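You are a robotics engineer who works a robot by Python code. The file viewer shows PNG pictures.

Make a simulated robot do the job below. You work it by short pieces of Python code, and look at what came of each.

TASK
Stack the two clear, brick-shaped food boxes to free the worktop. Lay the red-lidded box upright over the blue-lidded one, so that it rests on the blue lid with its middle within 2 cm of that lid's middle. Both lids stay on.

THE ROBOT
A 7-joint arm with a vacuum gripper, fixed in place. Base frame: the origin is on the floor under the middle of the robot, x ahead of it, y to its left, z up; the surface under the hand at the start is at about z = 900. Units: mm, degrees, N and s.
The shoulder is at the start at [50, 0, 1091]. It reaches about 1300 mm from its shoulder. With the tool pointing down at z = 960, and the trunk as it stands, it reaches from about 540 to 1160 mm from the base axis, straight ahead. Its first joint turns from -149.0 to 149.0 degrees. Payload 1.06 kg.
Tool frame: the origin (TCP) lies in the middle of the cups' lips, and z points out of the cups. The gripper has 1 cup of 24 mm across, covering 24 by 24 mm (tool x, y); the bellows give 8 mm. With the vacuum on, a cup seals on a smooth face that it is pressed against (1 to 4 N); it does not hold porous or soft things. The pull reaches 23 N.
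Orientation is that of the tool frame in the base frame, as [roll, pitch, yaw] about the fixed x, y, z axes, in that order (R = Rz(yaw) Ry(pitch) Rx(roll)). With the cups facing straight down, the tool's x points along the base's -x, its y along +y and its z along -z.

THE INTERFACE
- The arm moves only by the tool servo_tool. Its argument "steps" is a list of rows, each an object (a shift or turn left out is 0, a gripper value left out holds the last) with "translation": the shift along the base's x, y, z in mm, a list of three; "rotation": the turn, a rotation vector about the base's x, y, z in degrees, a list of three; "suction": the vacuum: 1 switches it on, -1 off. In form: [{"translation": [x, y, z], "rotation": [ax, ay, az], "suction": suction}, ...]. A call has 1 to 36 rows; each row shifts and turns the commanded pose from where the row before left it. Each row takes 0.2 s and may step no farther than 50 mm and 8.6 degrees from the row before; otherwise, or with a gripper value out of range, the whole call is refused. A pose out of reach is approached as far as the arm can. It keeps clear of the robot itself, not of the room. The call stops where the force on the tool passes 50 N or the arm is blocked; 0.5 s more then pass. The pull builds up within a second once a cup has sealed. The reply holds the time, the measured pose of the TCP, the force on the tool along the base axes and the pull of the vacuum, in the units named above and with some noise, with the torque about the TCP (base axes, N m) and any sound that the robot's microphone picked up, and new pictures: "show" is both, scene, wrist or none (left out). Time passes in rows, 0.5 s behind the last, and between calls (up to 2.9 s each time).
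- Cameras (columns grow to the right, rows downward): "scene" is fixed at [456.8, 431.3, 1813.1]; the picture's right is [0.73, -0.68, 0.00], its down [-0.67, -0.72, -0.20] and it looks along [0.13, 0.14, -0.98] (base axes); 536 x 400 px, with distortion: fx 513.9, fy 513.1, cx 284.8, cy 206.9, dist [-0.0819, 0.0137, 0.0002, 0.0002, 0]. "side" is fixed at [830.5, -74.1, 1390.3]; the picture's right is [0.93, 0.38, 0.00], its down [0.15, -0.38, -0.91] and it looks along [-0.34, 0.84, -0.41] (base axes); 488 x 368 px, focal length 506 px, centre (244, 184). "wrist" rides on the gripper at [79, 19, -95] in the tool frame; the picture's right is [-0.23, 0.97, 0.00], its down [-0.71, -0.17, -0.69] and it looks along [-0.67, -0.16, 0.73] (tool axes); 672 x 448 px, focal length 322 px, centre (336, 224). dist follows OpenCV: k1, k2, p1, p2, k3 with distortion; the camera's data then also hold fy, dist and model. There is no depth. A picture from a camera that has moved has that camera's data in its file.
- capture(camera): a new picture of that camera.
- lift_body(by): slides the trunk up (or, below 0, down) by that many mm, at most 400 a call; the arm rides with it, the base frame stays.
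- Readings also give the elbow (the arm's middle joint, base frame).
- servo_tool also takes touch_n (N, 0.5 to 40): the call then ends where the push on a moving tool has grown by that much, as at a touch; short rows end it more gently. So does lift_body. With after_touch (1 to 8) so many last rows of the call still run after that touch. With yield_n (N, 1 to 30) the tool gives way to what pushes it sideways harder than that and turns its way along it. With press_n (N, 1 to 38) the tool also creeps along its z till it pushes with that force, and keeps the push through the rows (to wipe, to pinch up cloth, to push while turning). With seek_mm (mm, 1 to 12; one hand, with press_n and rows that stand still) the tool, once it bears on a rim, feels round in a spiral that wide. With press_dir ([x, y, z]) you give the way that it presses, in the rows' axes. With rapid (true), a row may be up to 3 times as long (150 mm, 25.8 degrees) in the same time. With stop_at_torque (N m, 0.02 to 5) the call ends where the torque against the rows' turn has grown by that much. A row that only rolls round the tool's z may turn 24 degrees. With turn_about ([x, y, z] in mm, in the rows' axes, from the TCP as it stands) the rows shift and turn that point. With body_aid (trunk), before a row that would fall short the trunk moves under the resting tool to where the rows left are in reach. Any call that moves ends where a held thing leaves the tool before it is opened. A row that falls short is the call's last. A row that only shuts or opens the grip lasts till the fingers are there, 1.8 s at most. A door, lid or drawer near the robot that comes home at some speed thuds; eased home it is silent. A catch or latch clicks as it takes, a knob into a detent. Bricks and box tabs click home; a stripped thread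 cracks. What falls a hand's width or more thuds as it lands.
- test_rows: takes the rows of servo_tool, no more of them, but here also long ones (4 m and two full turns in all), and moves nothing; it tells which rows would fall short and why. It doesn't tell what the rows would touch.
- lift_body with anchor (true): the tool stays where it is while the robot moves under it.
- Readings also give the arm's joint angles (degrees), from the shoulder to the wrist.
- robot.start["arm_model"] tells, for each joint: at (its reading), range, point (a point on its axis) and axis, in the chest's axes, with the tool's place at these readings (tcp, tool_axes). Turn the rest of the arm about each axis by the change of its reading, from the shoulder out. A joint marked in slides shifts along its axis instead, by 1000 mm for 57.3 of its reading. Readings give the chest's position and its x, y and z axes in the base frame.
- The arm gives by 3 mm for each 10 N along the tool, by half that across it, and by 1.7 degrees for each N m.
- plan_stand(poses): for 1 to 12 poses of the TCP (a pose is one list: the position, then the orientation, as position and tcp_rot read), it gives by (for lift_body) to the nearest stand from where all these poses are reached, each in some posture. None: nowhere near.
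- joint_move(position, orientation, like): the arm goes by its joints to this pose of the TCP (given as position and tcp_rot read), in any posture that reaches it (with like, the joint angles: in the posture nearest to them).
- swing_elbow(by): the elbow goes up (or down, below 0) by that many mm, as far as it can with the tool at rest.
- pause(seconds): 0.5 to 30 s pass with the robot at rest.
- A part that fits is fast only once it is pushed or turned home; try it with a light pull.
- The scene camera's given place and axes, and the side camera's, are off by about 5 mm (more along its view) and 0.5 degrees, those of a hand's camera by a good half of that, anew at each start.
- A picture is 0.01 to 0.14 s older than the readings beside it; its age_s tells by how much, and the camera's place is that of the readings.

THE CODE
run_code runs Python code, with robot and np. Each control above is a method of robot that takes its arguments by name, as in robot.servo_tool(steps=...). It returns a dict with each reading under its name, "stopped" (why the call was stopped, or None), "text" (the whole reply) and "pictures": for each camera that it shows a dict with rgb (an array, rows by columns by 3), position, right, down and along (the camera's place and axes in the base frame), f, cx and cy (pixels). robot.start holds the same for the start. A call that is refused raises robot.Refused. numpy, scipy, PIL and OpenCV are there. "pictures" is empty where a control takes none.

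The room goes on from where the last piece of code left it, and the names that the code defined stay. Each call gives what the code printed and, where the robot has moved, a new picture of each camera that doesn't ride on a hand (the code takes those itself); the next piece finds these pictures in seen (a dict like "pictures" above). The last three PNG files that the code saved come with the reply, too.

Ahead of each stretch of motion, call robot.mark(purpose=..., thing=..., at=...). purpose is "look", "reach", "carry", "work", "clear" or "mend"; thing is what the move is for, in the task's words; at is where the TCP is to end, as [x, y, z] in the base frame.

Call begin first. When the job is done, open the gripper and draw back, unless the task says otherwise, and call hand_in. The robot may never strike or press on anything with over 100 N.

Request:
begin()

```text
The code runs in /workdir/runs/start0.
t: 0.0
position: [663.9, 663.8, 1232.4]
tcp_rot: [-180.0, -0.1, 180.0]
force: [-0.3, 0.7, 0.3]
moment: [0.0, -0.03, 0.0]
pull: 0.2
joint angles: [-47.2, 110.3, 15.7, 12.0, 0.0, -110.3, 47.2]
elbow: [600.0, 595.3, 1389.3]
trunk travel left (down, up): [-586.0, 124.0]
chest position: [0.7, 0.1, 1091.6]
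chest axes: [[1.0, 0.0004, 0.0], [-0.0004, 1.0, -0.0002], [0.0, 0.0002, 1.0]]
at 0 s; pictures: scene, side
```

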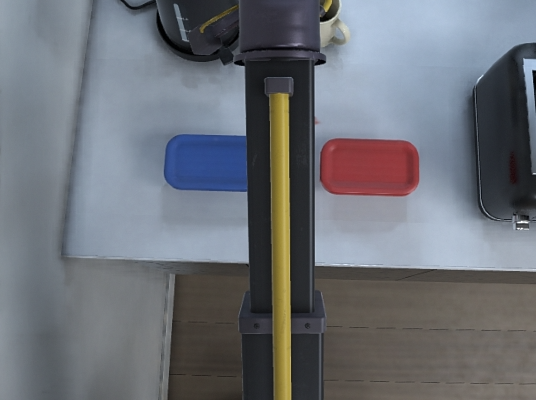

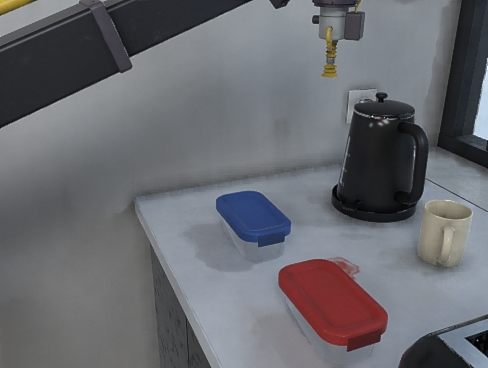

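```python
from PIL import Image
import cv2
print(robot.start.keys())
print(robot.start["arm_model"])
P={}
for c in ["scene","side","wrist"]:
    r=robot.capture(camera=c)
    p=r["pictures"][c]; P[c]=p
    print(c,{k:v for k,v in p.items() if k!="rgb"})
    im=Image.fromarray(p["rgb"]); im.resize((im.width*3 if c!="wrist" else im.width*2,im.height*3 if c!="wrist" else im.height*2),Image.BICUBIC).save(c+".png")
```

```text
dict_keys(['stopped', 'text', 't', 'position', 'tcp_rot', 'force', 'moment', 'pull', 'joint angles', 'elbow', 'trunk travel left (down, up)', 'chest position', 'chest axes', 'pictures', 'arm_model'])
{'at': [-47.21, 110.28, 15.73, 12.02, 0.0, -110.28, 47.19], 'range': [[-147.0, 147.0], [38.0, 138.0], [0.0, 18.0], [0.0, 18.0], [-164.0, 164.0], [-115.0, 115.0], [-172.0, 172.0]], 'point': [[50.0, -0.2, -129.9], [50.0, -0.2, 0.1], [454.3, 436.5, 220.1], [600.7, 594.7, 299.7], [600.7, 594.7, 299.7], [664.4, 663.5, 334.4], [664.4, 663.5, 269.4]], 'axis': [[0.0, 0.0002, -1.0], [0.7339, -0.6793, -0.0001], [0.6372, 0.6883, 0.3467], [0.6372, 0.6883, 0.3467], [0.6372, 0.6883, 0.3467], [0.7339, -0.6793, -0.0001], [0.0, 0.0001, -1.0]], 'slides': [False, False, True, True, False, False, False], 'tcp': [664.4, 663.5, 141.4], 'tool_axes': [[-1.0, -0.0004, 0.0], [-0.0004, 1.0, 0.0001], [0.0, 0.0001, -1.0]]}
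scene {'position': array([ 456.8,  431.3, 1813.1]), 'right': array([ 0.7305, -0.6829,  0.    ]), 'down': array([-0.6696, -0.7162, -0.1965]), 'along': array([ 0.1342,  0.1435, -0.9805]), 'f': 513.9, 'cx': 284.8, 'cy': 206.9, 'fy': 513.1, 'dist': array([-0.0819,  0.0137,  0.0002,  0.0002,  0.    ]), 'model': 'radial', 'age_s': 0.069}
side {'position': array([ 830.5,  -74.1, 1390.3]), 'right': array([0.9264, 0.3765, 0.    ]), 'down': array([ 0.1549, -0.3812, -0.9114]), 'along': array([-0.3431,  0.8444, -0.4115]), 'f': 505.5, 'cx': 244.0, 'cy': 184.0, 'age_s': 0.058}
wrist {'position': array([ 584.5,  684.6, 1327. ]), 'right': array([ 2.335e-01,  9.723e-01, -9.000e-04]), 'down': array([ 0.7074, -0.1692,  0.6862]), 'along': array([ 0.6671, -0.1609, -0.7274]), 'f': 321.9, 'cx': 336.0, 'cy': 224.0, 'age_s': 0.037}
at 0 s; pictures: scene.png, side.png, wrist.png
```

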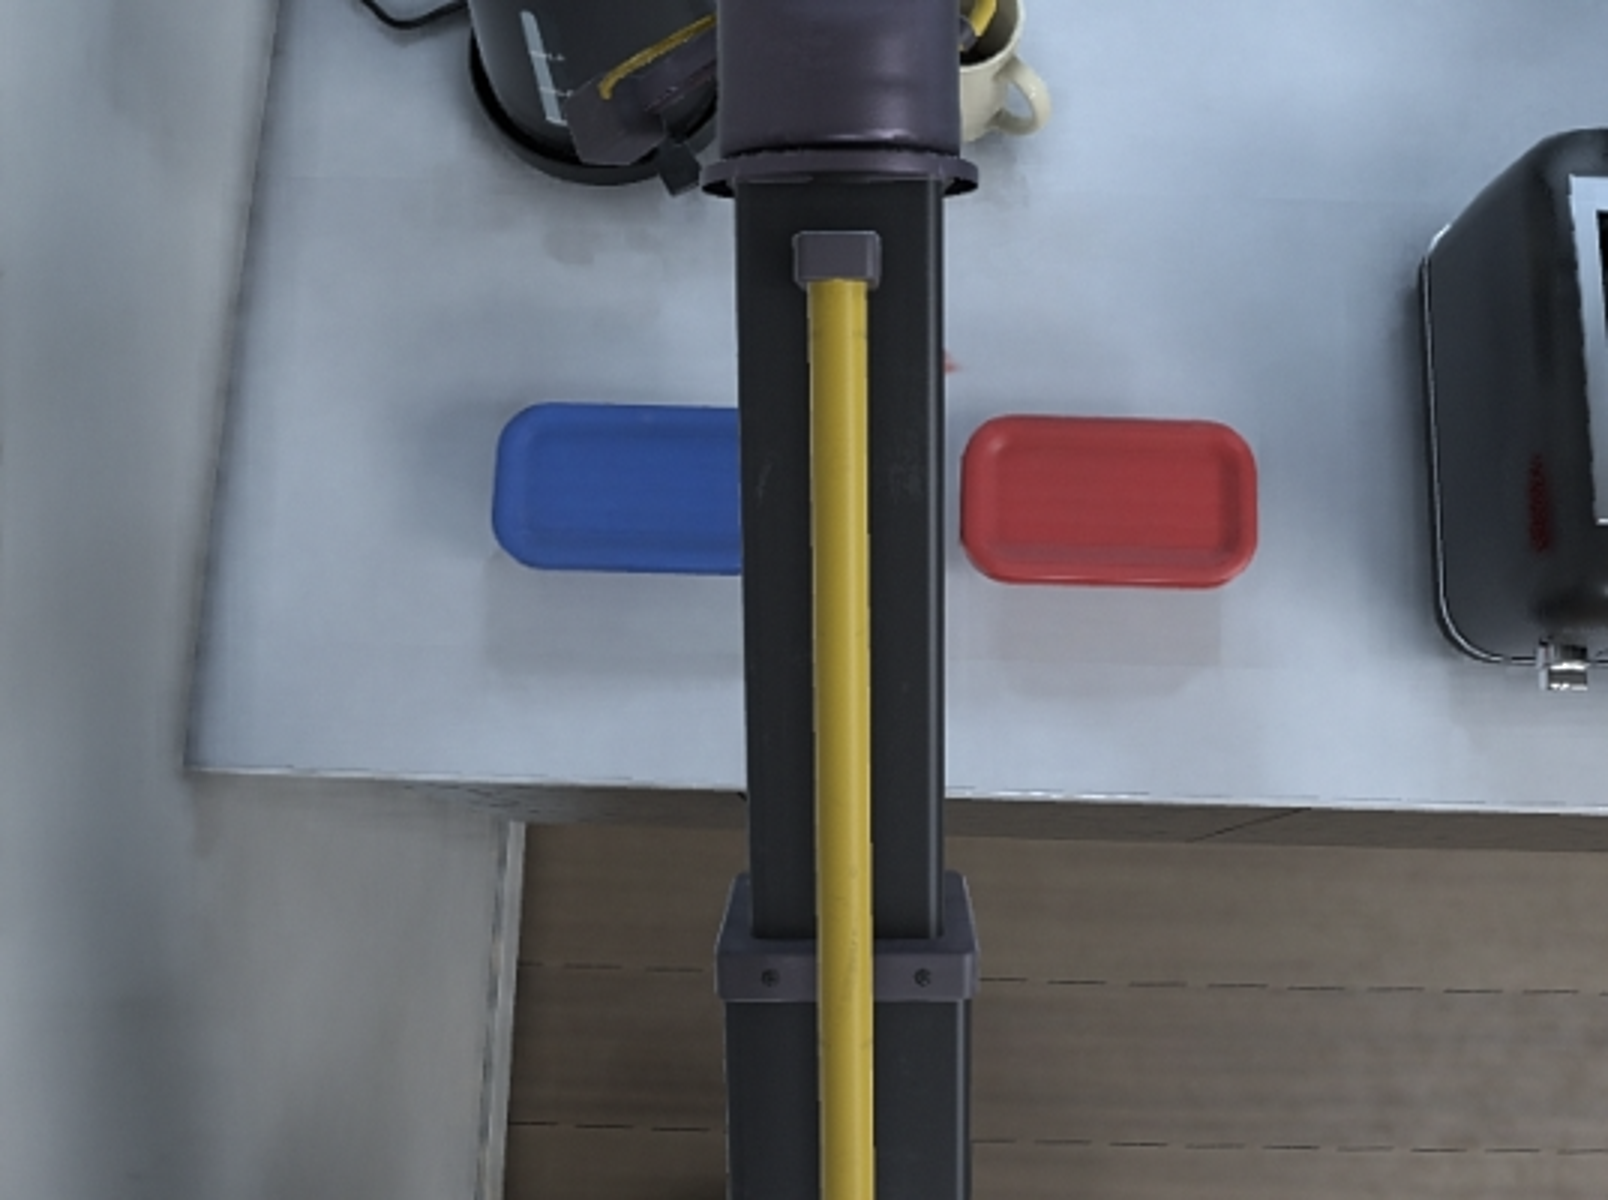

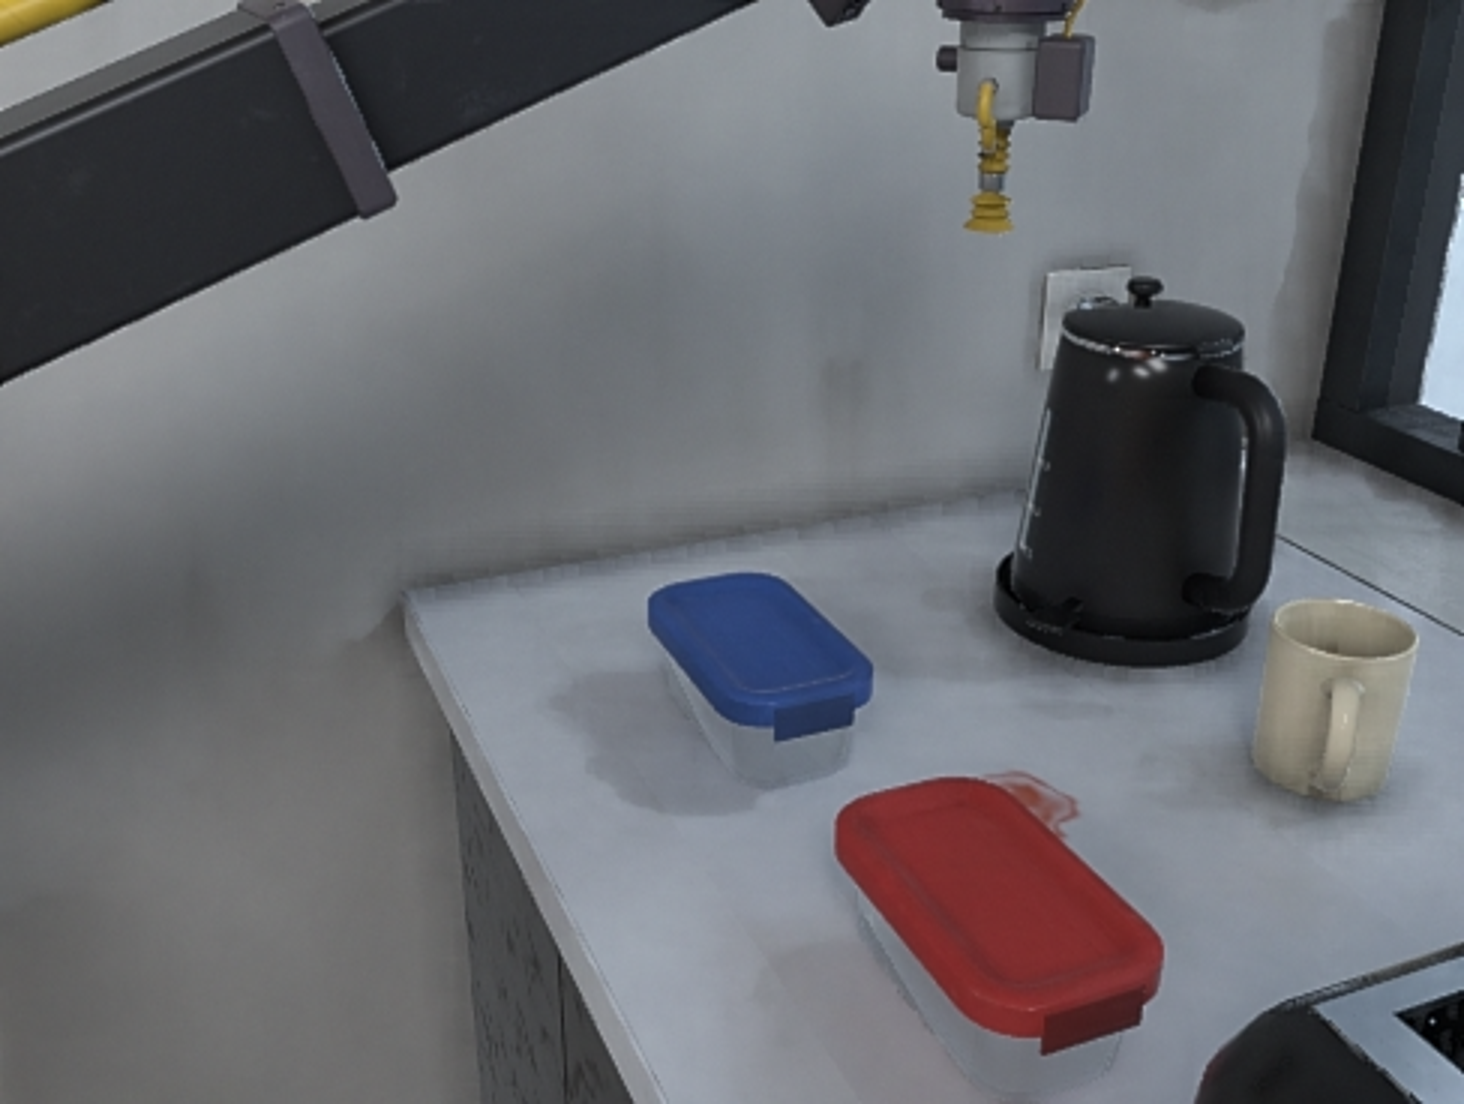

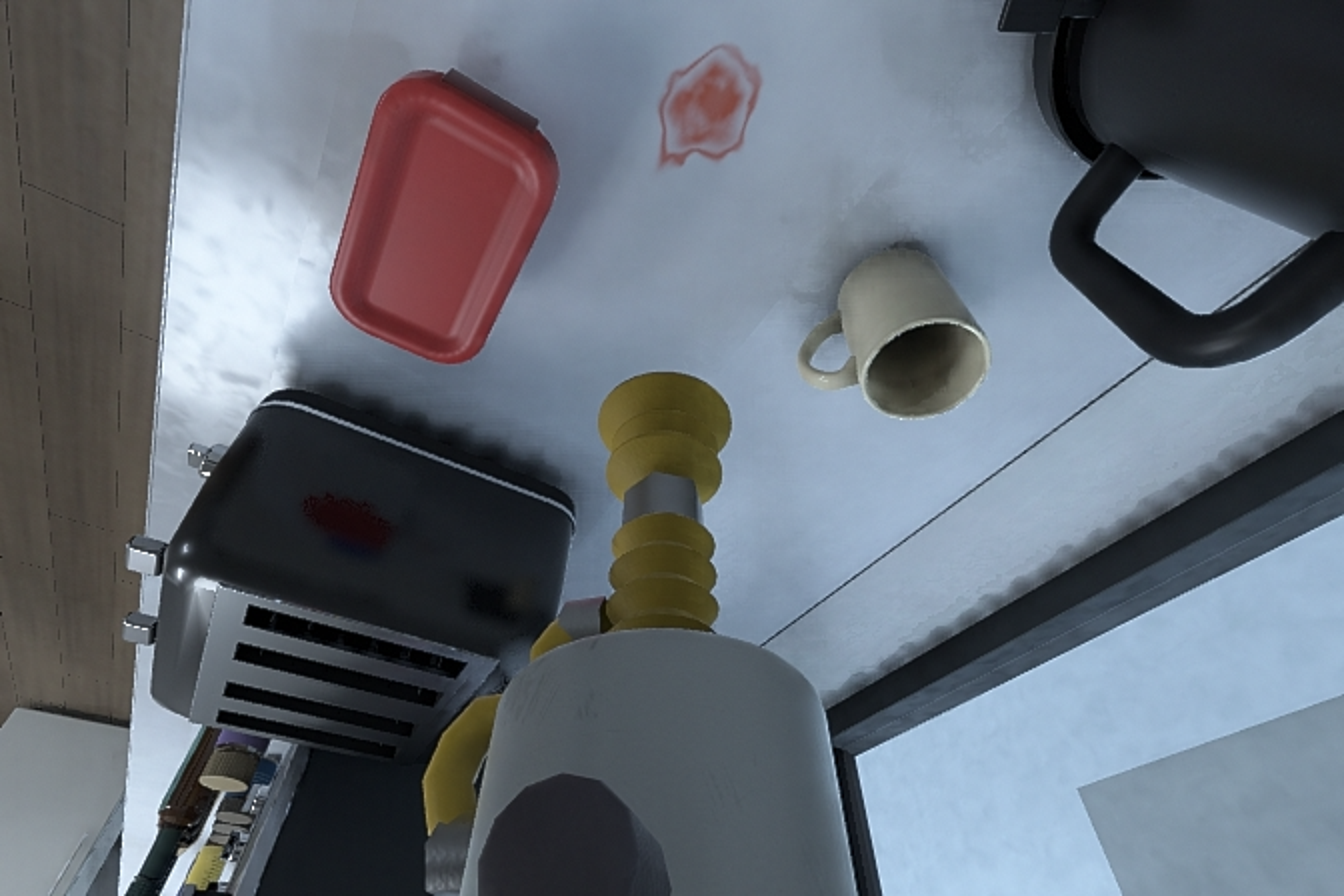

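```python
from scipy.optimize import least_squares
from scipy.spatial.transform import Rotation as Rot
def proj(p,X):
    X=np.atleast_2d(X).astype(float)-p["position"]
    x=X@p["right"]/(X@p["along"]); y=X@p["down"]/(X@p["along"])
    if "dist" in p:
        k1,k2,p1,p2,k3=p["dist"]; r2=x*x+y*y; g=1+k1*r2+k2*r2**2+k3*r2**3
        x,y=x*g+2*p1*x*y+p2*(r2+2*x*x), y*g+p1*(r2+2*y*y)+2*p2*x*y
    return np.c_[p["f"]*x+p["cx"],p.get("fy",p["f"])*y+p["cy"]]
def rays(p,uv):
    uv=np.atleast_2d(uv).astype(float)
    K=np.array([[p["f"],0,p["cx"]],[0,p.get("fy",p["f"]),p["cy"]],[0,0,1]])
    n=cv2.undistortPoints(uv.reshape(-1,1,2),K,np.array(p.get("dist",np.zeros(5)),float)).reshape(-1,2)
    return n[:,:1]*p["right"]+n[:,1:]*p["down"]+p["along"]
def onz(p,uv,z):
    d=rays(p,uv); return p["position"]+d*((z-p["position"][2])/d[:,2:])
def tri(obs):
    A=np.zeros((3,3));b=np.zeros(3)
    for p,uv in obs:
        d=rays(p,uv)[0]; d/=np.linalg.norm(d); M=np.eye(3)-np.outer(d,d); A+=M;b+=M@p["position"]
    X=np.linalg.solve(A,b); return X,[np.round(proj(p,X)[0]-uv,1) for p,uv in obs]
def mask(p,col):
    a=p["rgb"].astype(float); R,G,B=a[...,0],a[...,1],a[...,2]
    m=((R>1.35*G)&(R>1.25*B)&(R>50)) if col=="red" else ((B>1.7*R)&(B>1.3*G)&(B>55))
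    m=cv2.morphologyEx(m.astype(np.uint8),cv2.MORPH_OPEN,np.ones((3,3),np.uint8))
    n,l,s,c=cv2.connectedComponentsWithStats(m)
    if n<2: return None
    i=1+np.argmax(s[1:,4]); m=(l==i).astype(np.uint8)
    cs,_=cv2.findContours(m,cv2.RETR_EXTERNAL,cv2.CHAIN_APPROX_NONE)
    return cs[0][:,0,:].astype(float)
print(tri([(P["scene"],np.array([1109/3,501/3])),(P["side"],np.array([997/3,890/3])),(P["wrist"],np.array([440/2,226/2]))]))
print(tri([(P["scene"],np.array([641/3,489/3])),(P["side"],np.array([758/3,634/3]))]))
print("tcp in side",proj(P["side"],np.array(robot.start["position"]))*3, "wrist",proj(P["wrist"],np.array(robot.start["position"]))*2)
for z in (945,955,965,975):
  for c in P:
    for col in ("red","blue"):
        if c=="wrist" and col=="blue": continue
        ct=mask(P[c],col); X=onz(P[c],ct,z)
        print(z,c,col,[np.round(v,1) for v in cv2.minAreaRect(X[:,:2].astype(np.float32))])
```

```text
(array([724.29159981, 508.66364496, 954.48814281]), [array([-2.6,  2. ]), array([-1.9,  0.6]), array([2.8, 6.9])])
(array([535.78944841, 695.08536013, 963.71779967]), [array([-0.1,  0.4]), array([ 0.4, -0.1])])
tcp in side [[983.2806111 219.9256047]] wrist [[663.77386533 421.10298874]]
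945 scene red [array([733. , 509.6]), array([102.3, 173.6]), np.float64(45.3)]
945 scene blue [array([529.5, 712.4]), array([102. , 147.5]), np.float64(45.2)]
945 side red [array([726.9, 523.7]), array([124.4, 199.4]), np.float64(44.0)]
945 side blue [array([528.9, 713.5]), array([108.7, 213.1]), np.float64(44.6)]
945 wrist red [array([725.9, 498.8]), array([103.4, 186.4]), np.float64(45.2)]
955 scene red [array([729.9, 508.7]), array([101.1, 171.6]), np.float64(45.3)]
955 scene blue [array([528.7, 709.2]), array([100.8, 145.8]), np.float64(45.2)]
955 side red [array([729.2, 510.3]), array([121.6, 194.9]), np.float64(44.0)]
955 side blue [array([535.7, 695.8]), array([106.3, 208.3]), np.float64(44.6)]
955 wrist red [array([722.2, 503.7]), array([100.7, 181.5]), np.float64(45.2)]
965 scene red [array([726.7, 507.8]), array([100. , 169.6]), np.float64(45.3)]
965 scene blue [array([527.8, 705.9]), array([ 99.6, 144.1]), np.float64(45.2)]
965 side red [array([731.5, 496.9]), array([118.8, 190.4]), np.float64(44.0)]
965 side blue [array([542.4, 678.2]), array([103.8, 203.5]), np.float64(44.6)]
965 wrist red [array([718.5, 508.6]), array([ 98. , 176.7]), np.float64(45.2)]
975 scene red [array([723.5, 506.9]), array([ 98.8, 167.6]), np.float64(45.3)]
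975 scene blue [array([527. , 702.7]), array([ 98.5, 142.4]), np.float64(45.2)]
975 side red [array([733.9, 483.4]), array([116. , 185.9]), np.float64(44.0)]
975 side blue [array([549.2, 660.5]), array([101.4, 198.8]), np.float64(44.6)]
975 wrist red [array([714.8, 513.4]), array([ 95.3, 171.8]), np.float64(45.2)]
at 0 s; pictures: none, as the robot has not moved
```

```python
def bez(pts,n):
    from math import comb
    pts=np.array(pts,float); k=len(pts)-1; u=np.linspace(0,1,400)[:,None]
    C=sum(comb(k,i)*u**i*(1-u)**(k-i)*pts[i] for i in range(k+1))
    s=np.r_[0,np.cumsum(np.linalg.norm(np.diff(C,axis=0),axis=1))]
    e=(1-np.cos(np.pi*np.linspace(0,1,n+1)))/2
    return np.c_[[np.interp(e*s[-1],s,C[:,j]) for j in range(3)]].T,e
def rows(pts,n,rot=(0,0,0)):
    W,e=bez(pts,n)
    return [{"translation":d.tolist(),"rotation":(np.array(rot,float)*de).tolist()} for d,de in zip(np.diff(W,axis=0),np.diff(e))]
def save(p,name,k):
    im=Image.fromarray(p["rgb"]); im.resize((im.width*k,im.height*k),Image.BICUBIC).save(name)
p0=np.array(robot.start["position"]); goal=np.array([722.5,506.5,992.])
st=rows([p0,[goal[0],goal[1],1110],goal],11)
print([round(np.linalg.norm(s["translation"])) for s in st])
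t=robot.test_rows(steps=st+[{"translation":[0,0,-40]},{"translation":[0,0,110]},{"translation":[-190,190,0]},{"translation":[0,0,-50]}]); print(t["text"])
```

```text
[6, 18, 28, 36, 41, 43, 41, 36, 28, 18, 6]
every row is in reach
at 0 s; pictures: scene, side
```

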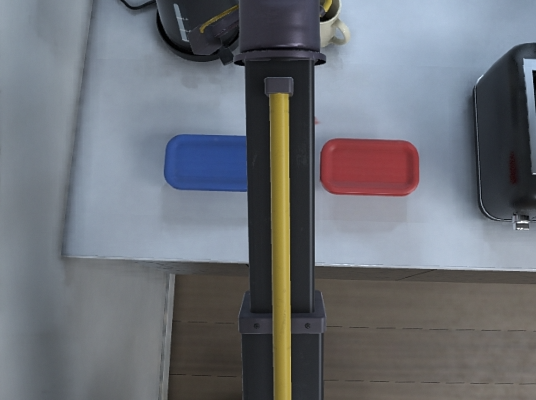

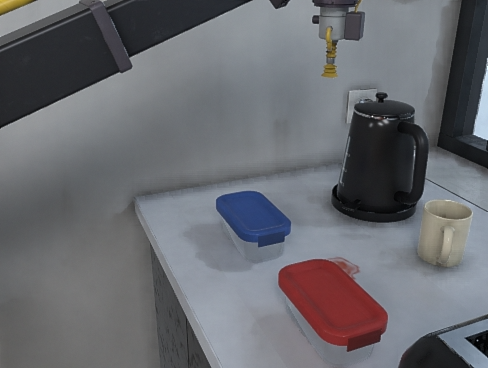

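```python
robot.mark(purpose="reach",thing="red-lidded box",at=goal.tolist())
r=robot.servo_tool(steps=st,show="wrist"); print(r["text"])
cmd=goal.copy()
Q={}
for c in ["scene","side","wrist"]:
    rr=robot.capture(camera=c); Q[c]=rr["pictures"][c]; save(Q[c],c+".png",2 if c=="wrist" else 3)
```

```text
t: 2.5
position: [722.9, 506.0, 991.7]
tcp_rot: [-180.0, -0.1, -179.9]
force: [0.2, -0.1, -0.9]
moment: [0.0, 0.0, 0.0]
pull: 0.1
joint angles: [-37.0, 96.3, 12.2, 8.8, 0.0, -96.4, 36.9]
elbow: [643.9, 447.5, 1175.9]
joints allow a turn about the tool's z of: [130.0, -210.0]
trunk travel left (down, up): [-586.0, 124.0]
chest position: [0.8, 0.0, 1091.6]
chest axes: [[1.0, 0.0, -0.0001], [0.0, 1.0, -0.0001], [0.0001, 0.0001, 1.0]]
at 3 s; pictures: scene, side, scene.png, side.png, wrist.png
```

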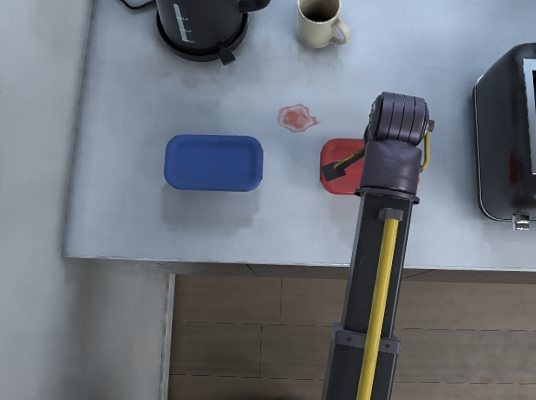

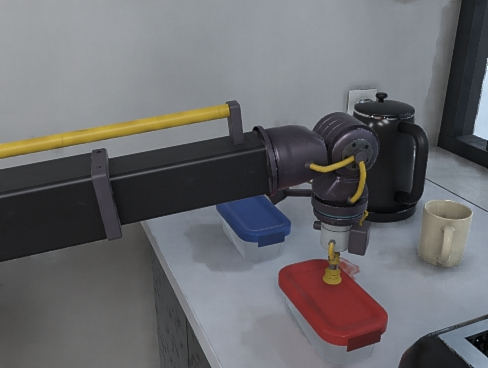

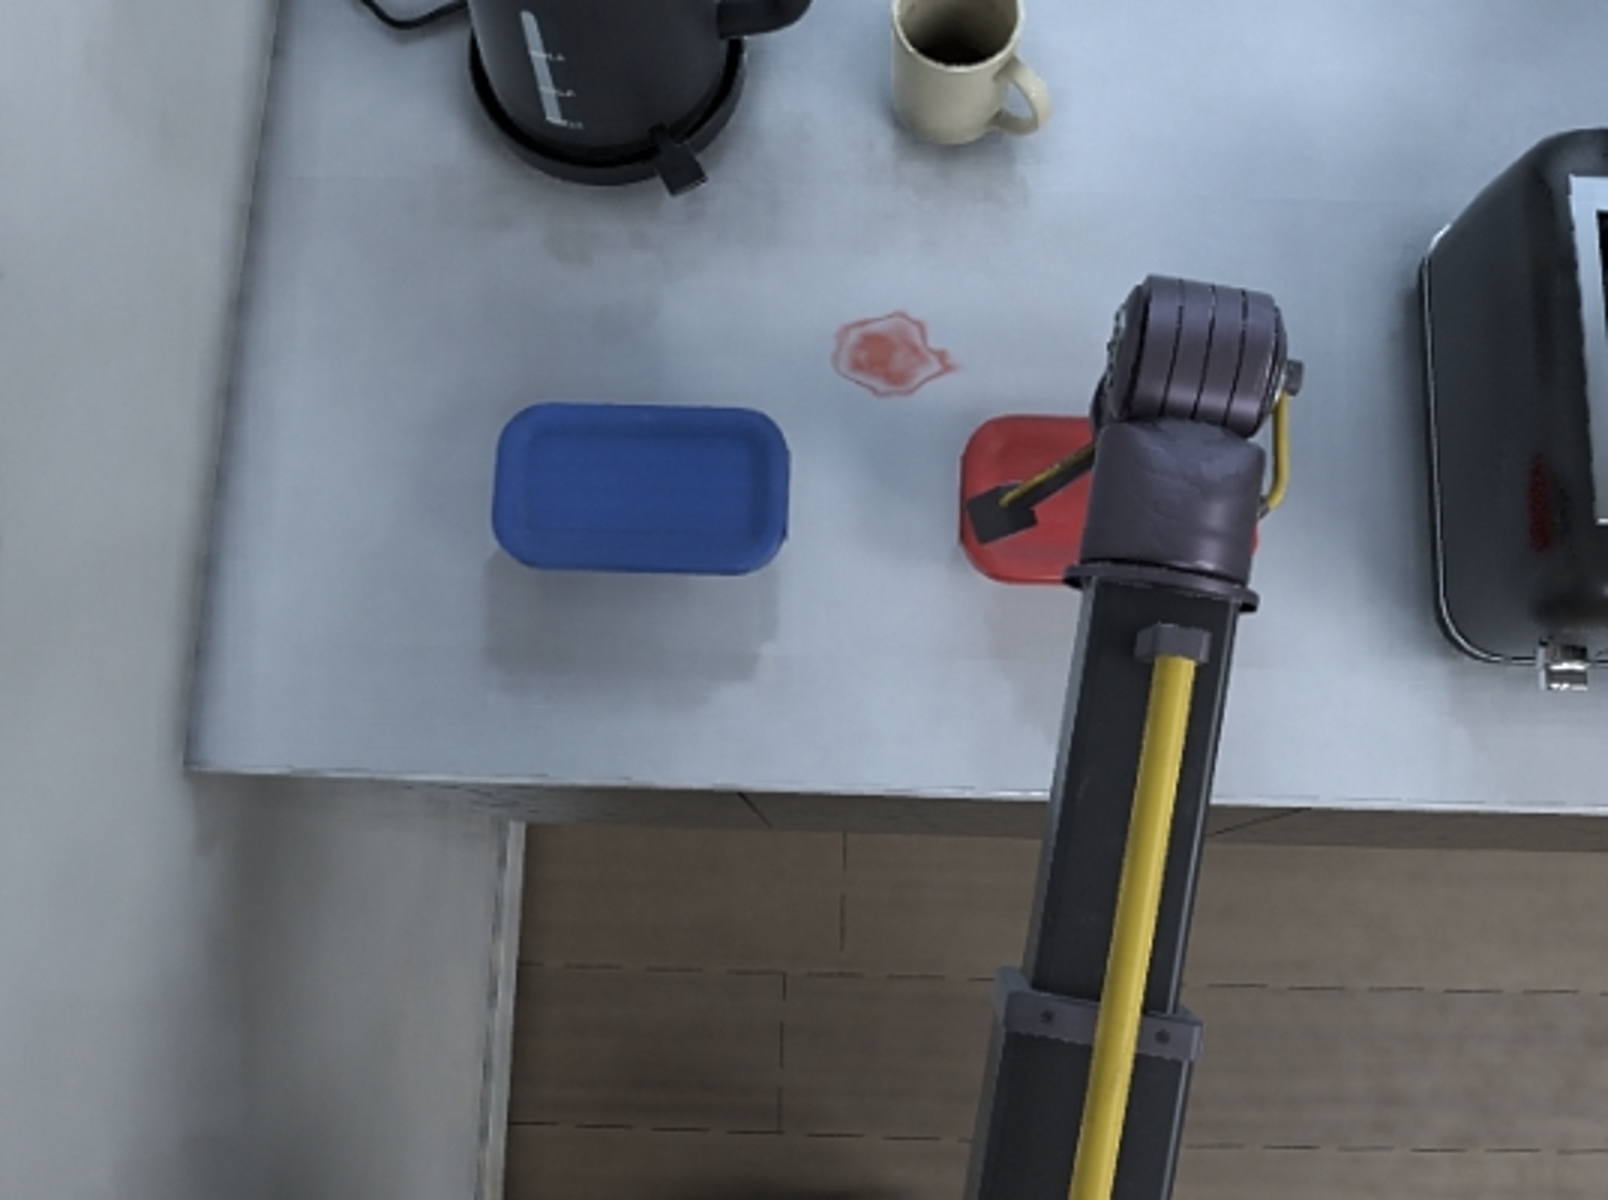

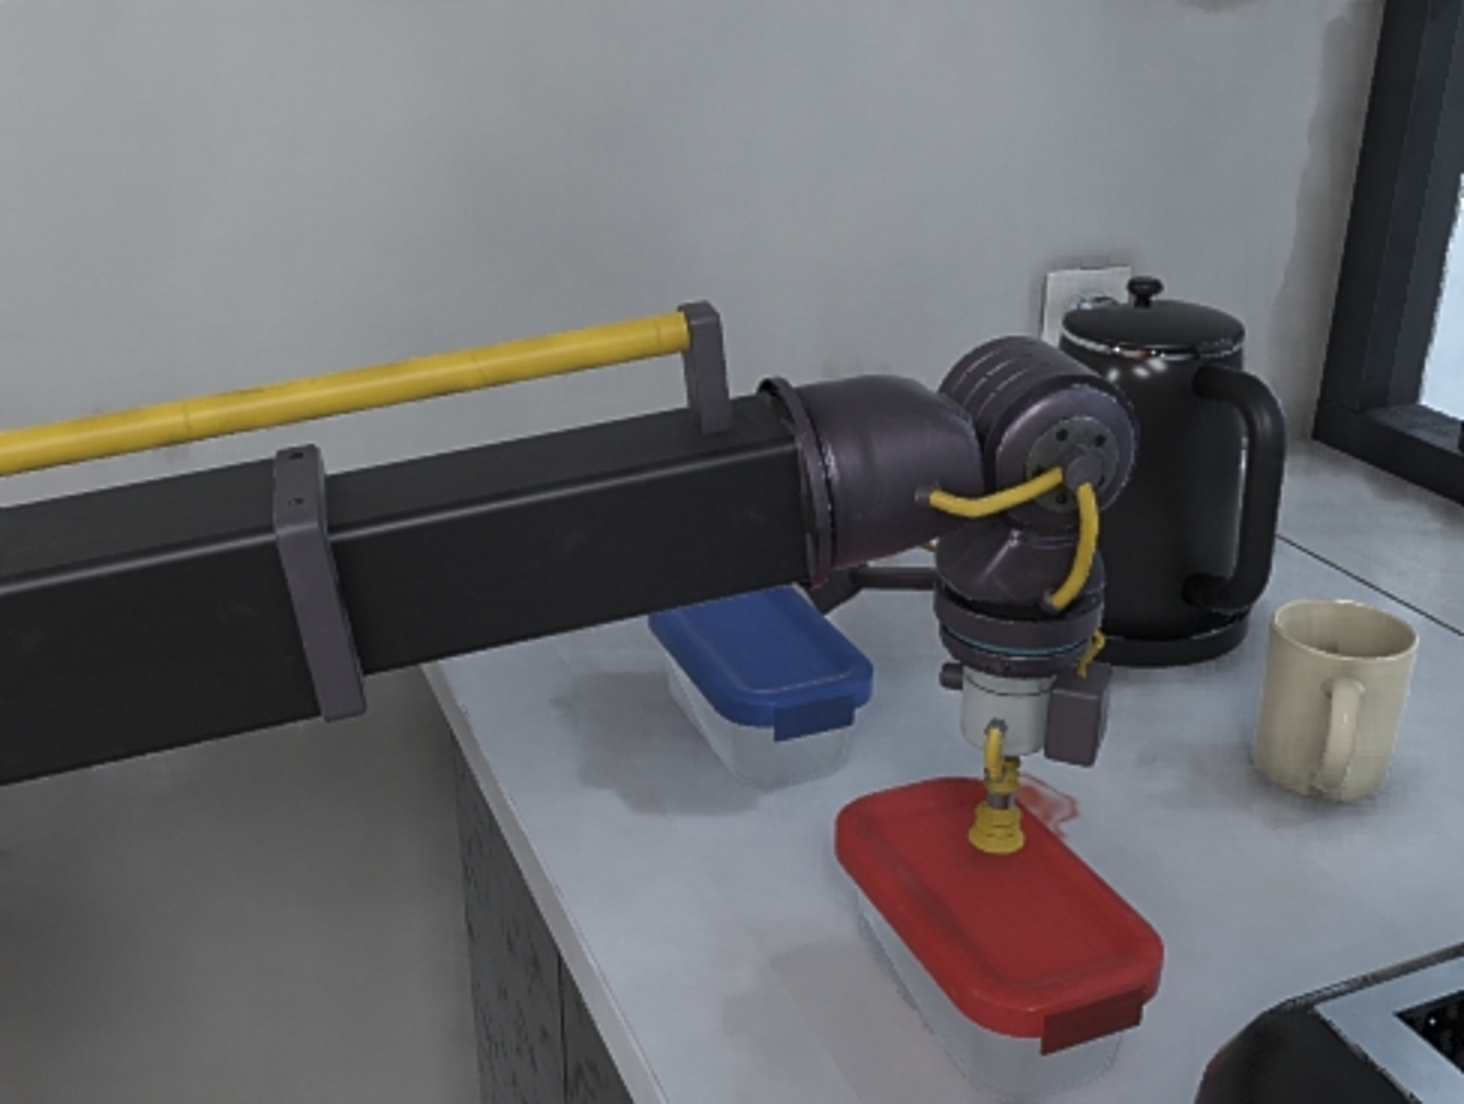

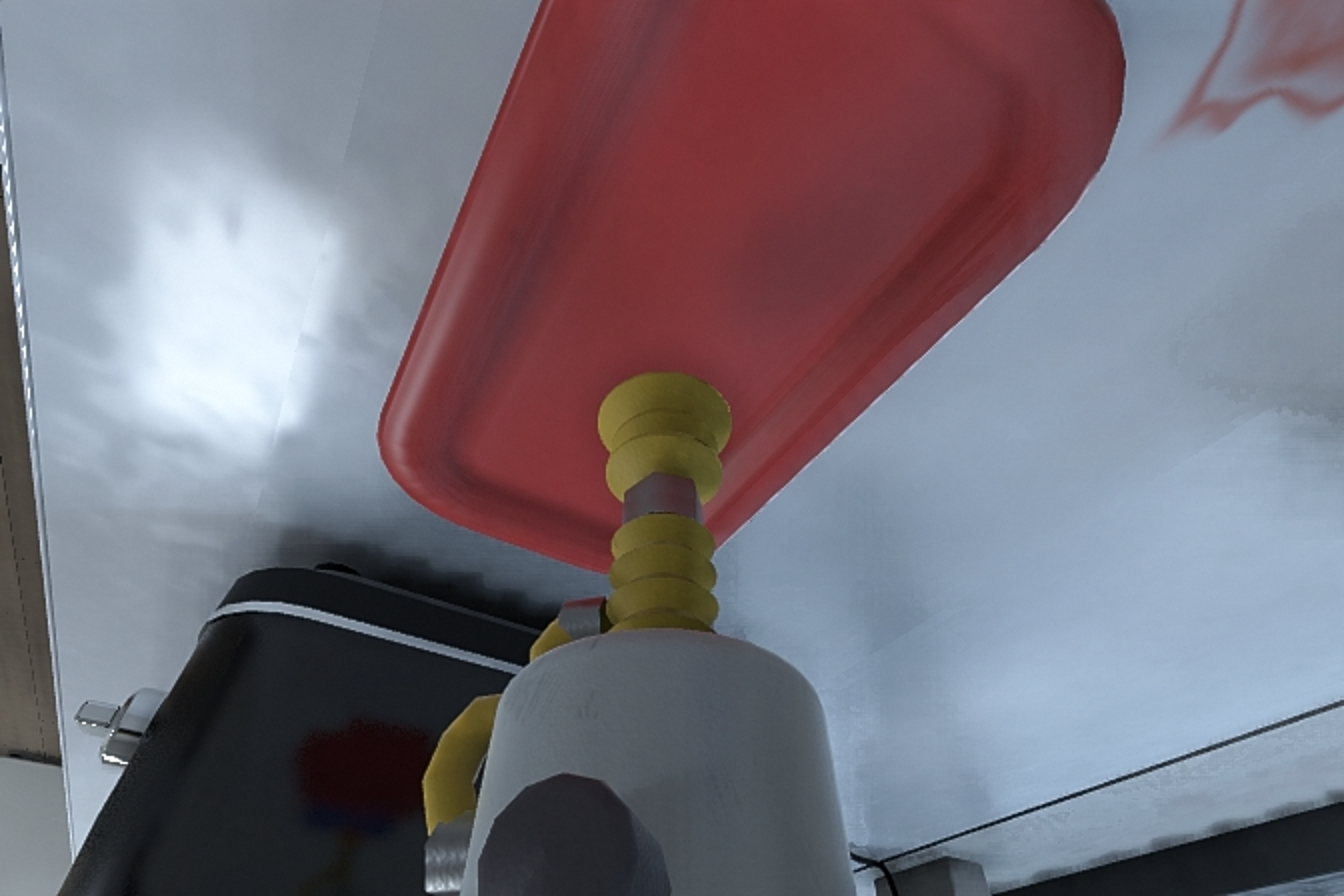

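```python
from scipy.spatial import ConvexHull
def lid(cx,cy,z,a,L,W,rad,th=12,bev=2):
    out=[]
    for zz,ins in ((z,bev),(z-bev,0),(z-th,0)):
        pts=[]
        for k,(sx,sy) in enumerate(((1,1),(-1,1),(-1,-1),(1,-1))):
            t=np.linspace(0,np.pi/2,9)+k*np.pi/2
            pts.append(np.c_[sx*(L/2-rad)+(rad-ins)*np.cos(t),sy*(W/2-rad)+(rad-ins)*np.sin(t)])
        pts=np.vstack(pts); c,s=np.cos(np.radians(a)),np.sin(np.radians(a))
        out.append(np.c_[cx+c*pts[:,0]-s*pts[:,1],cy+s*pts[:,0]+c*pts[:,1],np.full(len(pts),zz)])
    return np.vstack(out)
def sd(p,X,ct):
    h=ConvexHull(proj(p,X)); return (ct@h.equations[:,:2].T+h.equations[:,2]).max(1)+0.5
cw=mask(Q["wrist"],"red"); cw=cw[(cw[:,1]>2)&~((cw[:,0]>292)&(cw[:,0]<372)&(cw[:,1]>180))]
cw0=mask(P["wrist"],"red"); cs0=mask(P["scene"],"red"); cd0=mask(P["side"],"red")
cbs=mask(Q["scene"],"blue"); cbd=mask(P["side"],"blue")
def adj(p,v):
    q=dict(p); R=Rot.from_rotvec(np.radians(v[3:])).as_matrix(); q["position"]=p["position"]+v[:3]
    for k in ("right","down","along"): q[k]=R@p[k]
    return q
def res(v):
    R_=lid(*v[:4],*v[4:8]); B_=lid(*v[8:12],*v[4:8])
    sc=adj(P["scene"],v[12:18]); si=adj(P["side"],v[18:24]); w0=adj(P["wrist"],v[24:30]); w1=adj(Q["wrist"],v[24:30])
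    rb=lambda e:np.sign(e)*np.sqrt(np.log1p(e*e))*0.4
    S=v[30:33]
    return np.r_[rb(sd(w1,R_,cw[::3]+.5)),rb(sd(w0,R_,cw0[::2]+.5)),rb(sd(sc,R_,cs0+.5)),rb(sd(si,R_,cd0+.5)),rb(sd(sc,B_,cbs+.5)),rb(sd(si,B_,cbd+.5)),
      v[12:15]/4,v[15:18]/.4,v[18:21]/4,v[21:24]/.4,v[24:27]/2,v[27:30]/.25,
      (proj(si,p0)[0]-np.array([989,228])/3)*1.5,(proj(si,r["position"])[0]-np.array([997.5,838])/3)*1.5,(proj(w1,r["position"])[0]-np.array([665,423])/2),
      proj(sc,S)[0]-np.array([960,368])/3,proj(w0,S)[0]-np.array([660,167])/2,(proj(w1,S)[0]-np.array([1168,135])/2)/2]
v0=np.r_[723,506,962,-44.7,170,100,28,13, 536,695,962,-44.7,np.zeros(18),690,620,900]
s=least_squares(res,v0); V=s.x
np.set_printoptions(suppress=True,precision=2)
print("red",V[:4],"dims",V[4:8],"blue",V[8:12],"\ncams",V[12:30],"stain",V[30:],s.cost)
for ct in (cs0,cbs): print(cv2.minAreaRect(onz(adj(P["scene"],V[12:18]),ct+.5,V[2]-5)[:,:2].astype(np.float32)))
```

```text
red [720.34 508.99 968.84 -44.97] dims [168.57  96.44  29.63  17.02] blue [530.1  699.54 968.15 -45.01] 
cams [-2.34 -0.25  1.9   0.14  0.36 -0.06 -1.63  4.5   0.25  0.2   0.01  0.2
  3.32 -0.88 -3.96  0.04  0.19 -0.2 ] stain [731.61 640.24 901.94] 41.03284697968889
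((719.5445556640625, 508.31414794921875), (100.02806091308594, 169.6492156982422), 45.1218147277832)
((529.5125732421875, 698.3936157226562), (99.86380767822266, 170.12026977539062), 44.877960205078125)
at 3 s; pictures: none, as the robot has not moved
```

```python
robot.mark(purpose="reach",thing="red-lidded box",at=[720.5,508.5,962])
st=[{"translation":[-0.55,0.6,-5]} for _ in range(4)]+[{"translation":[0,0,-2],"suction":1} for _ in range(12)]
r=robot.servo_tool(steps=st,touch_n=3,show="wrist"); print(r["text"])
save(r["pictures"]["wrist"],"wrist.png",2)
```

```text
t: 5.1
position: [720.5, 509.2, 964.3]
tcp_rot: [-180.0, -0.1, 180.0]
force: [0.9, -0.1, -0.3]
moment: [0.0, 0.03, 0.0]
pull: 23.1
joint angles: [-37.2, 94.5, 12.2, 8.7, 0.0, -94.5, 37.2]
elbow: [640.0, 449.6, 1149.2]
joints allow a turn about the tool's z of: [130.0, -210.0]
trunk travel left (down, up): [-586.0, 124.0]
chest position: [0.7, 0.0, 1091.6]
chest axes: [[1.0, 0.0, 0.0], [0.0, 1.0, -0.0001], [0.0, 0.0001, 1.0]]
stopped in row 10: the force on the tool changed by as much as was asked; the commanded pose now lies on the row's line, as far along as the tool got
at 5 s; pictures: scene, side, wrist.png
```

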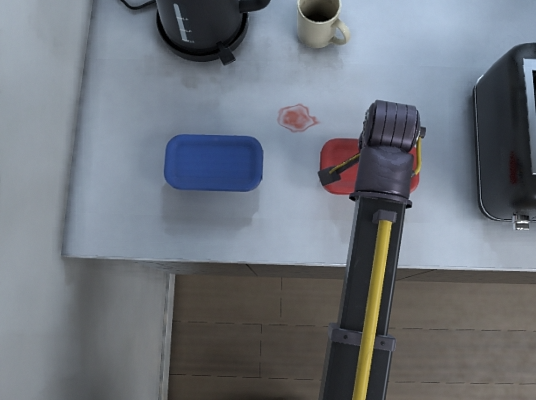

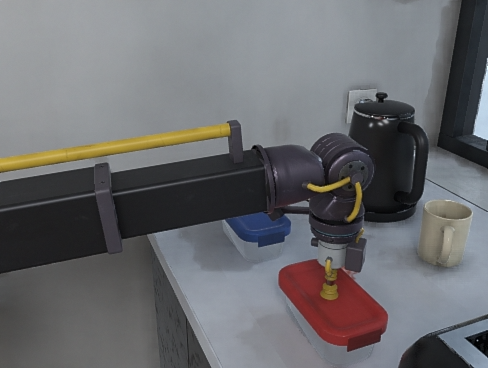

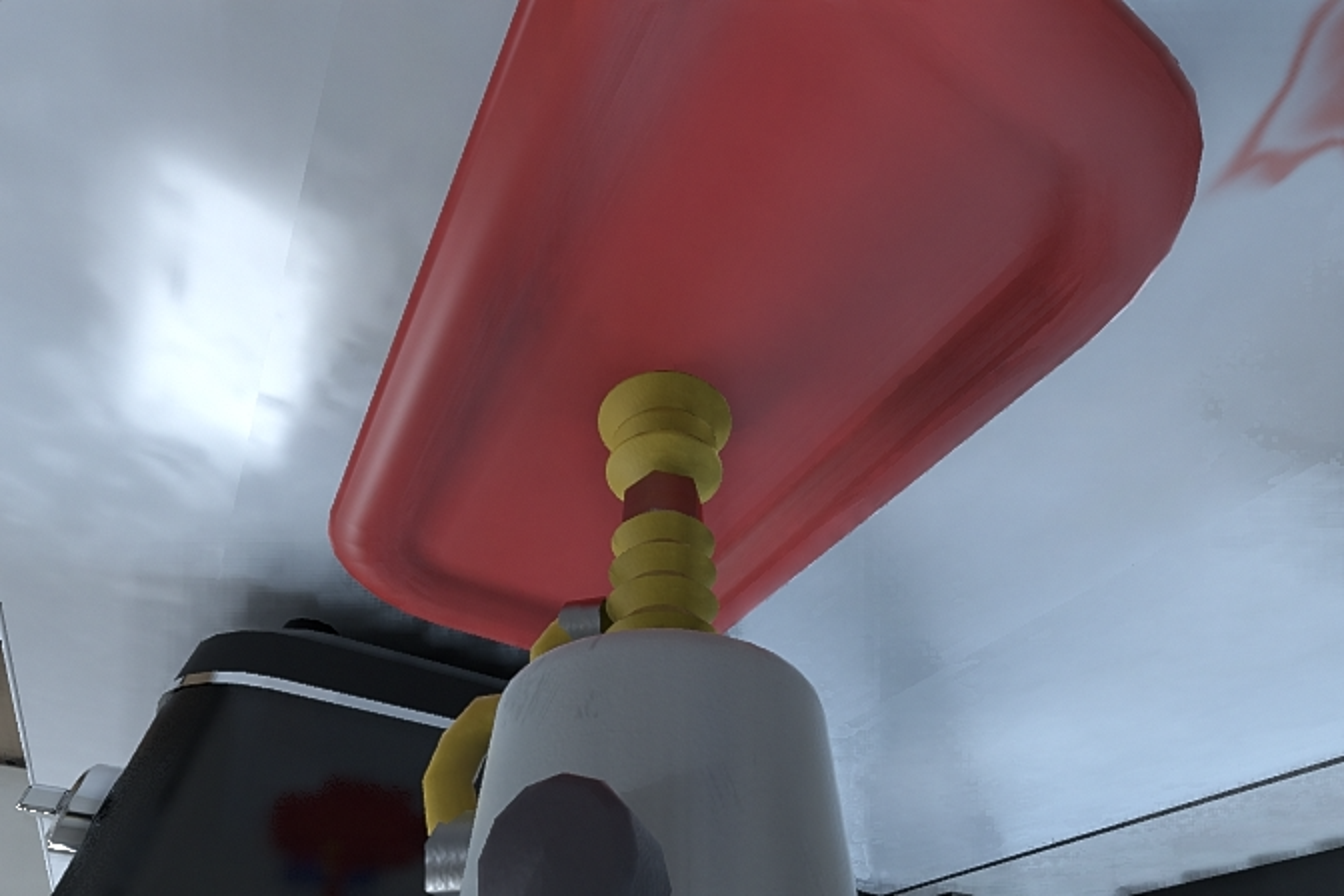

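```python
pg=np.array(r["position"]); G=r["pictures"]["wrist"]
tgt=np.array([pg[0]-190.2,pg[1]+190.2,1050.])
pts=[pg,pg+[0,0,90],pg+[0,0,135],tgt+[0,0,50],tgt+[0,0,25],tgt]
W,_=bez(pts,18); print(np.c_[np.linalg.norm(W[:,:2]-pg[:2],axis=1),W[:,2]-64.3-969].round().T)
lat=np.linalg.norm(W[:,:2]-pg[:2],axis=1); assert (W[lat>70,2]-64.3-969).min()>14
robot.mark(purpose="carry",thing="red-lidded box",at=[tgt[0],tgt[1],1028])
r=robot.servo_tool(steps=rows(pts,18),show="wrist"); print(r["text"])
H={}
for c in ["scene","side","wrist"]:
    rr=robot.capture(camera=c); H[c]=rr["pictures"][c]; save(H[c],c+".png",2 if c=="wrist" else 3)
```

```text
[[  0.   0.   0.   0.   3.   9.  25.  48.  77. 107. 137. 167. 196. 221.
  242. 259. 267. 269. 269.]
 [-69. -66. -58. -45. -27.  -7.  13.  29.  39.  46.  50.  51.  51.  48.
   44.  37.  27.  19.  17.]]
t: 9.1
position: [530.8, 699.6, 1049.5]
tcp_rot: [-180.0, -0.1, 180.0]
force: [0.7, 0.1, -1.0]
moment: [0.0, -0.01, -0.02]
pull: 22.9
joint angles: [-55.5, 100.1, 12.5, 9.4, 0.0, -100.1, 55.5]
elbow: [473.9, 617.2, 1226.2]
joints allow a turn about the tool's z of: [110.0, -220.0]
trunk travel left (down, up): [-586.0, 124.0]
chest position: [0.8, 0.0, 1091.6]
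chest axes: [[1.0, 0.0, -0.0001], [0.0, 1.0, -0.0001], [0.0001, 0.0001, 1.0]]
at 9 s; pictures: scene, side, scene.png, side.png, wrist.png
```

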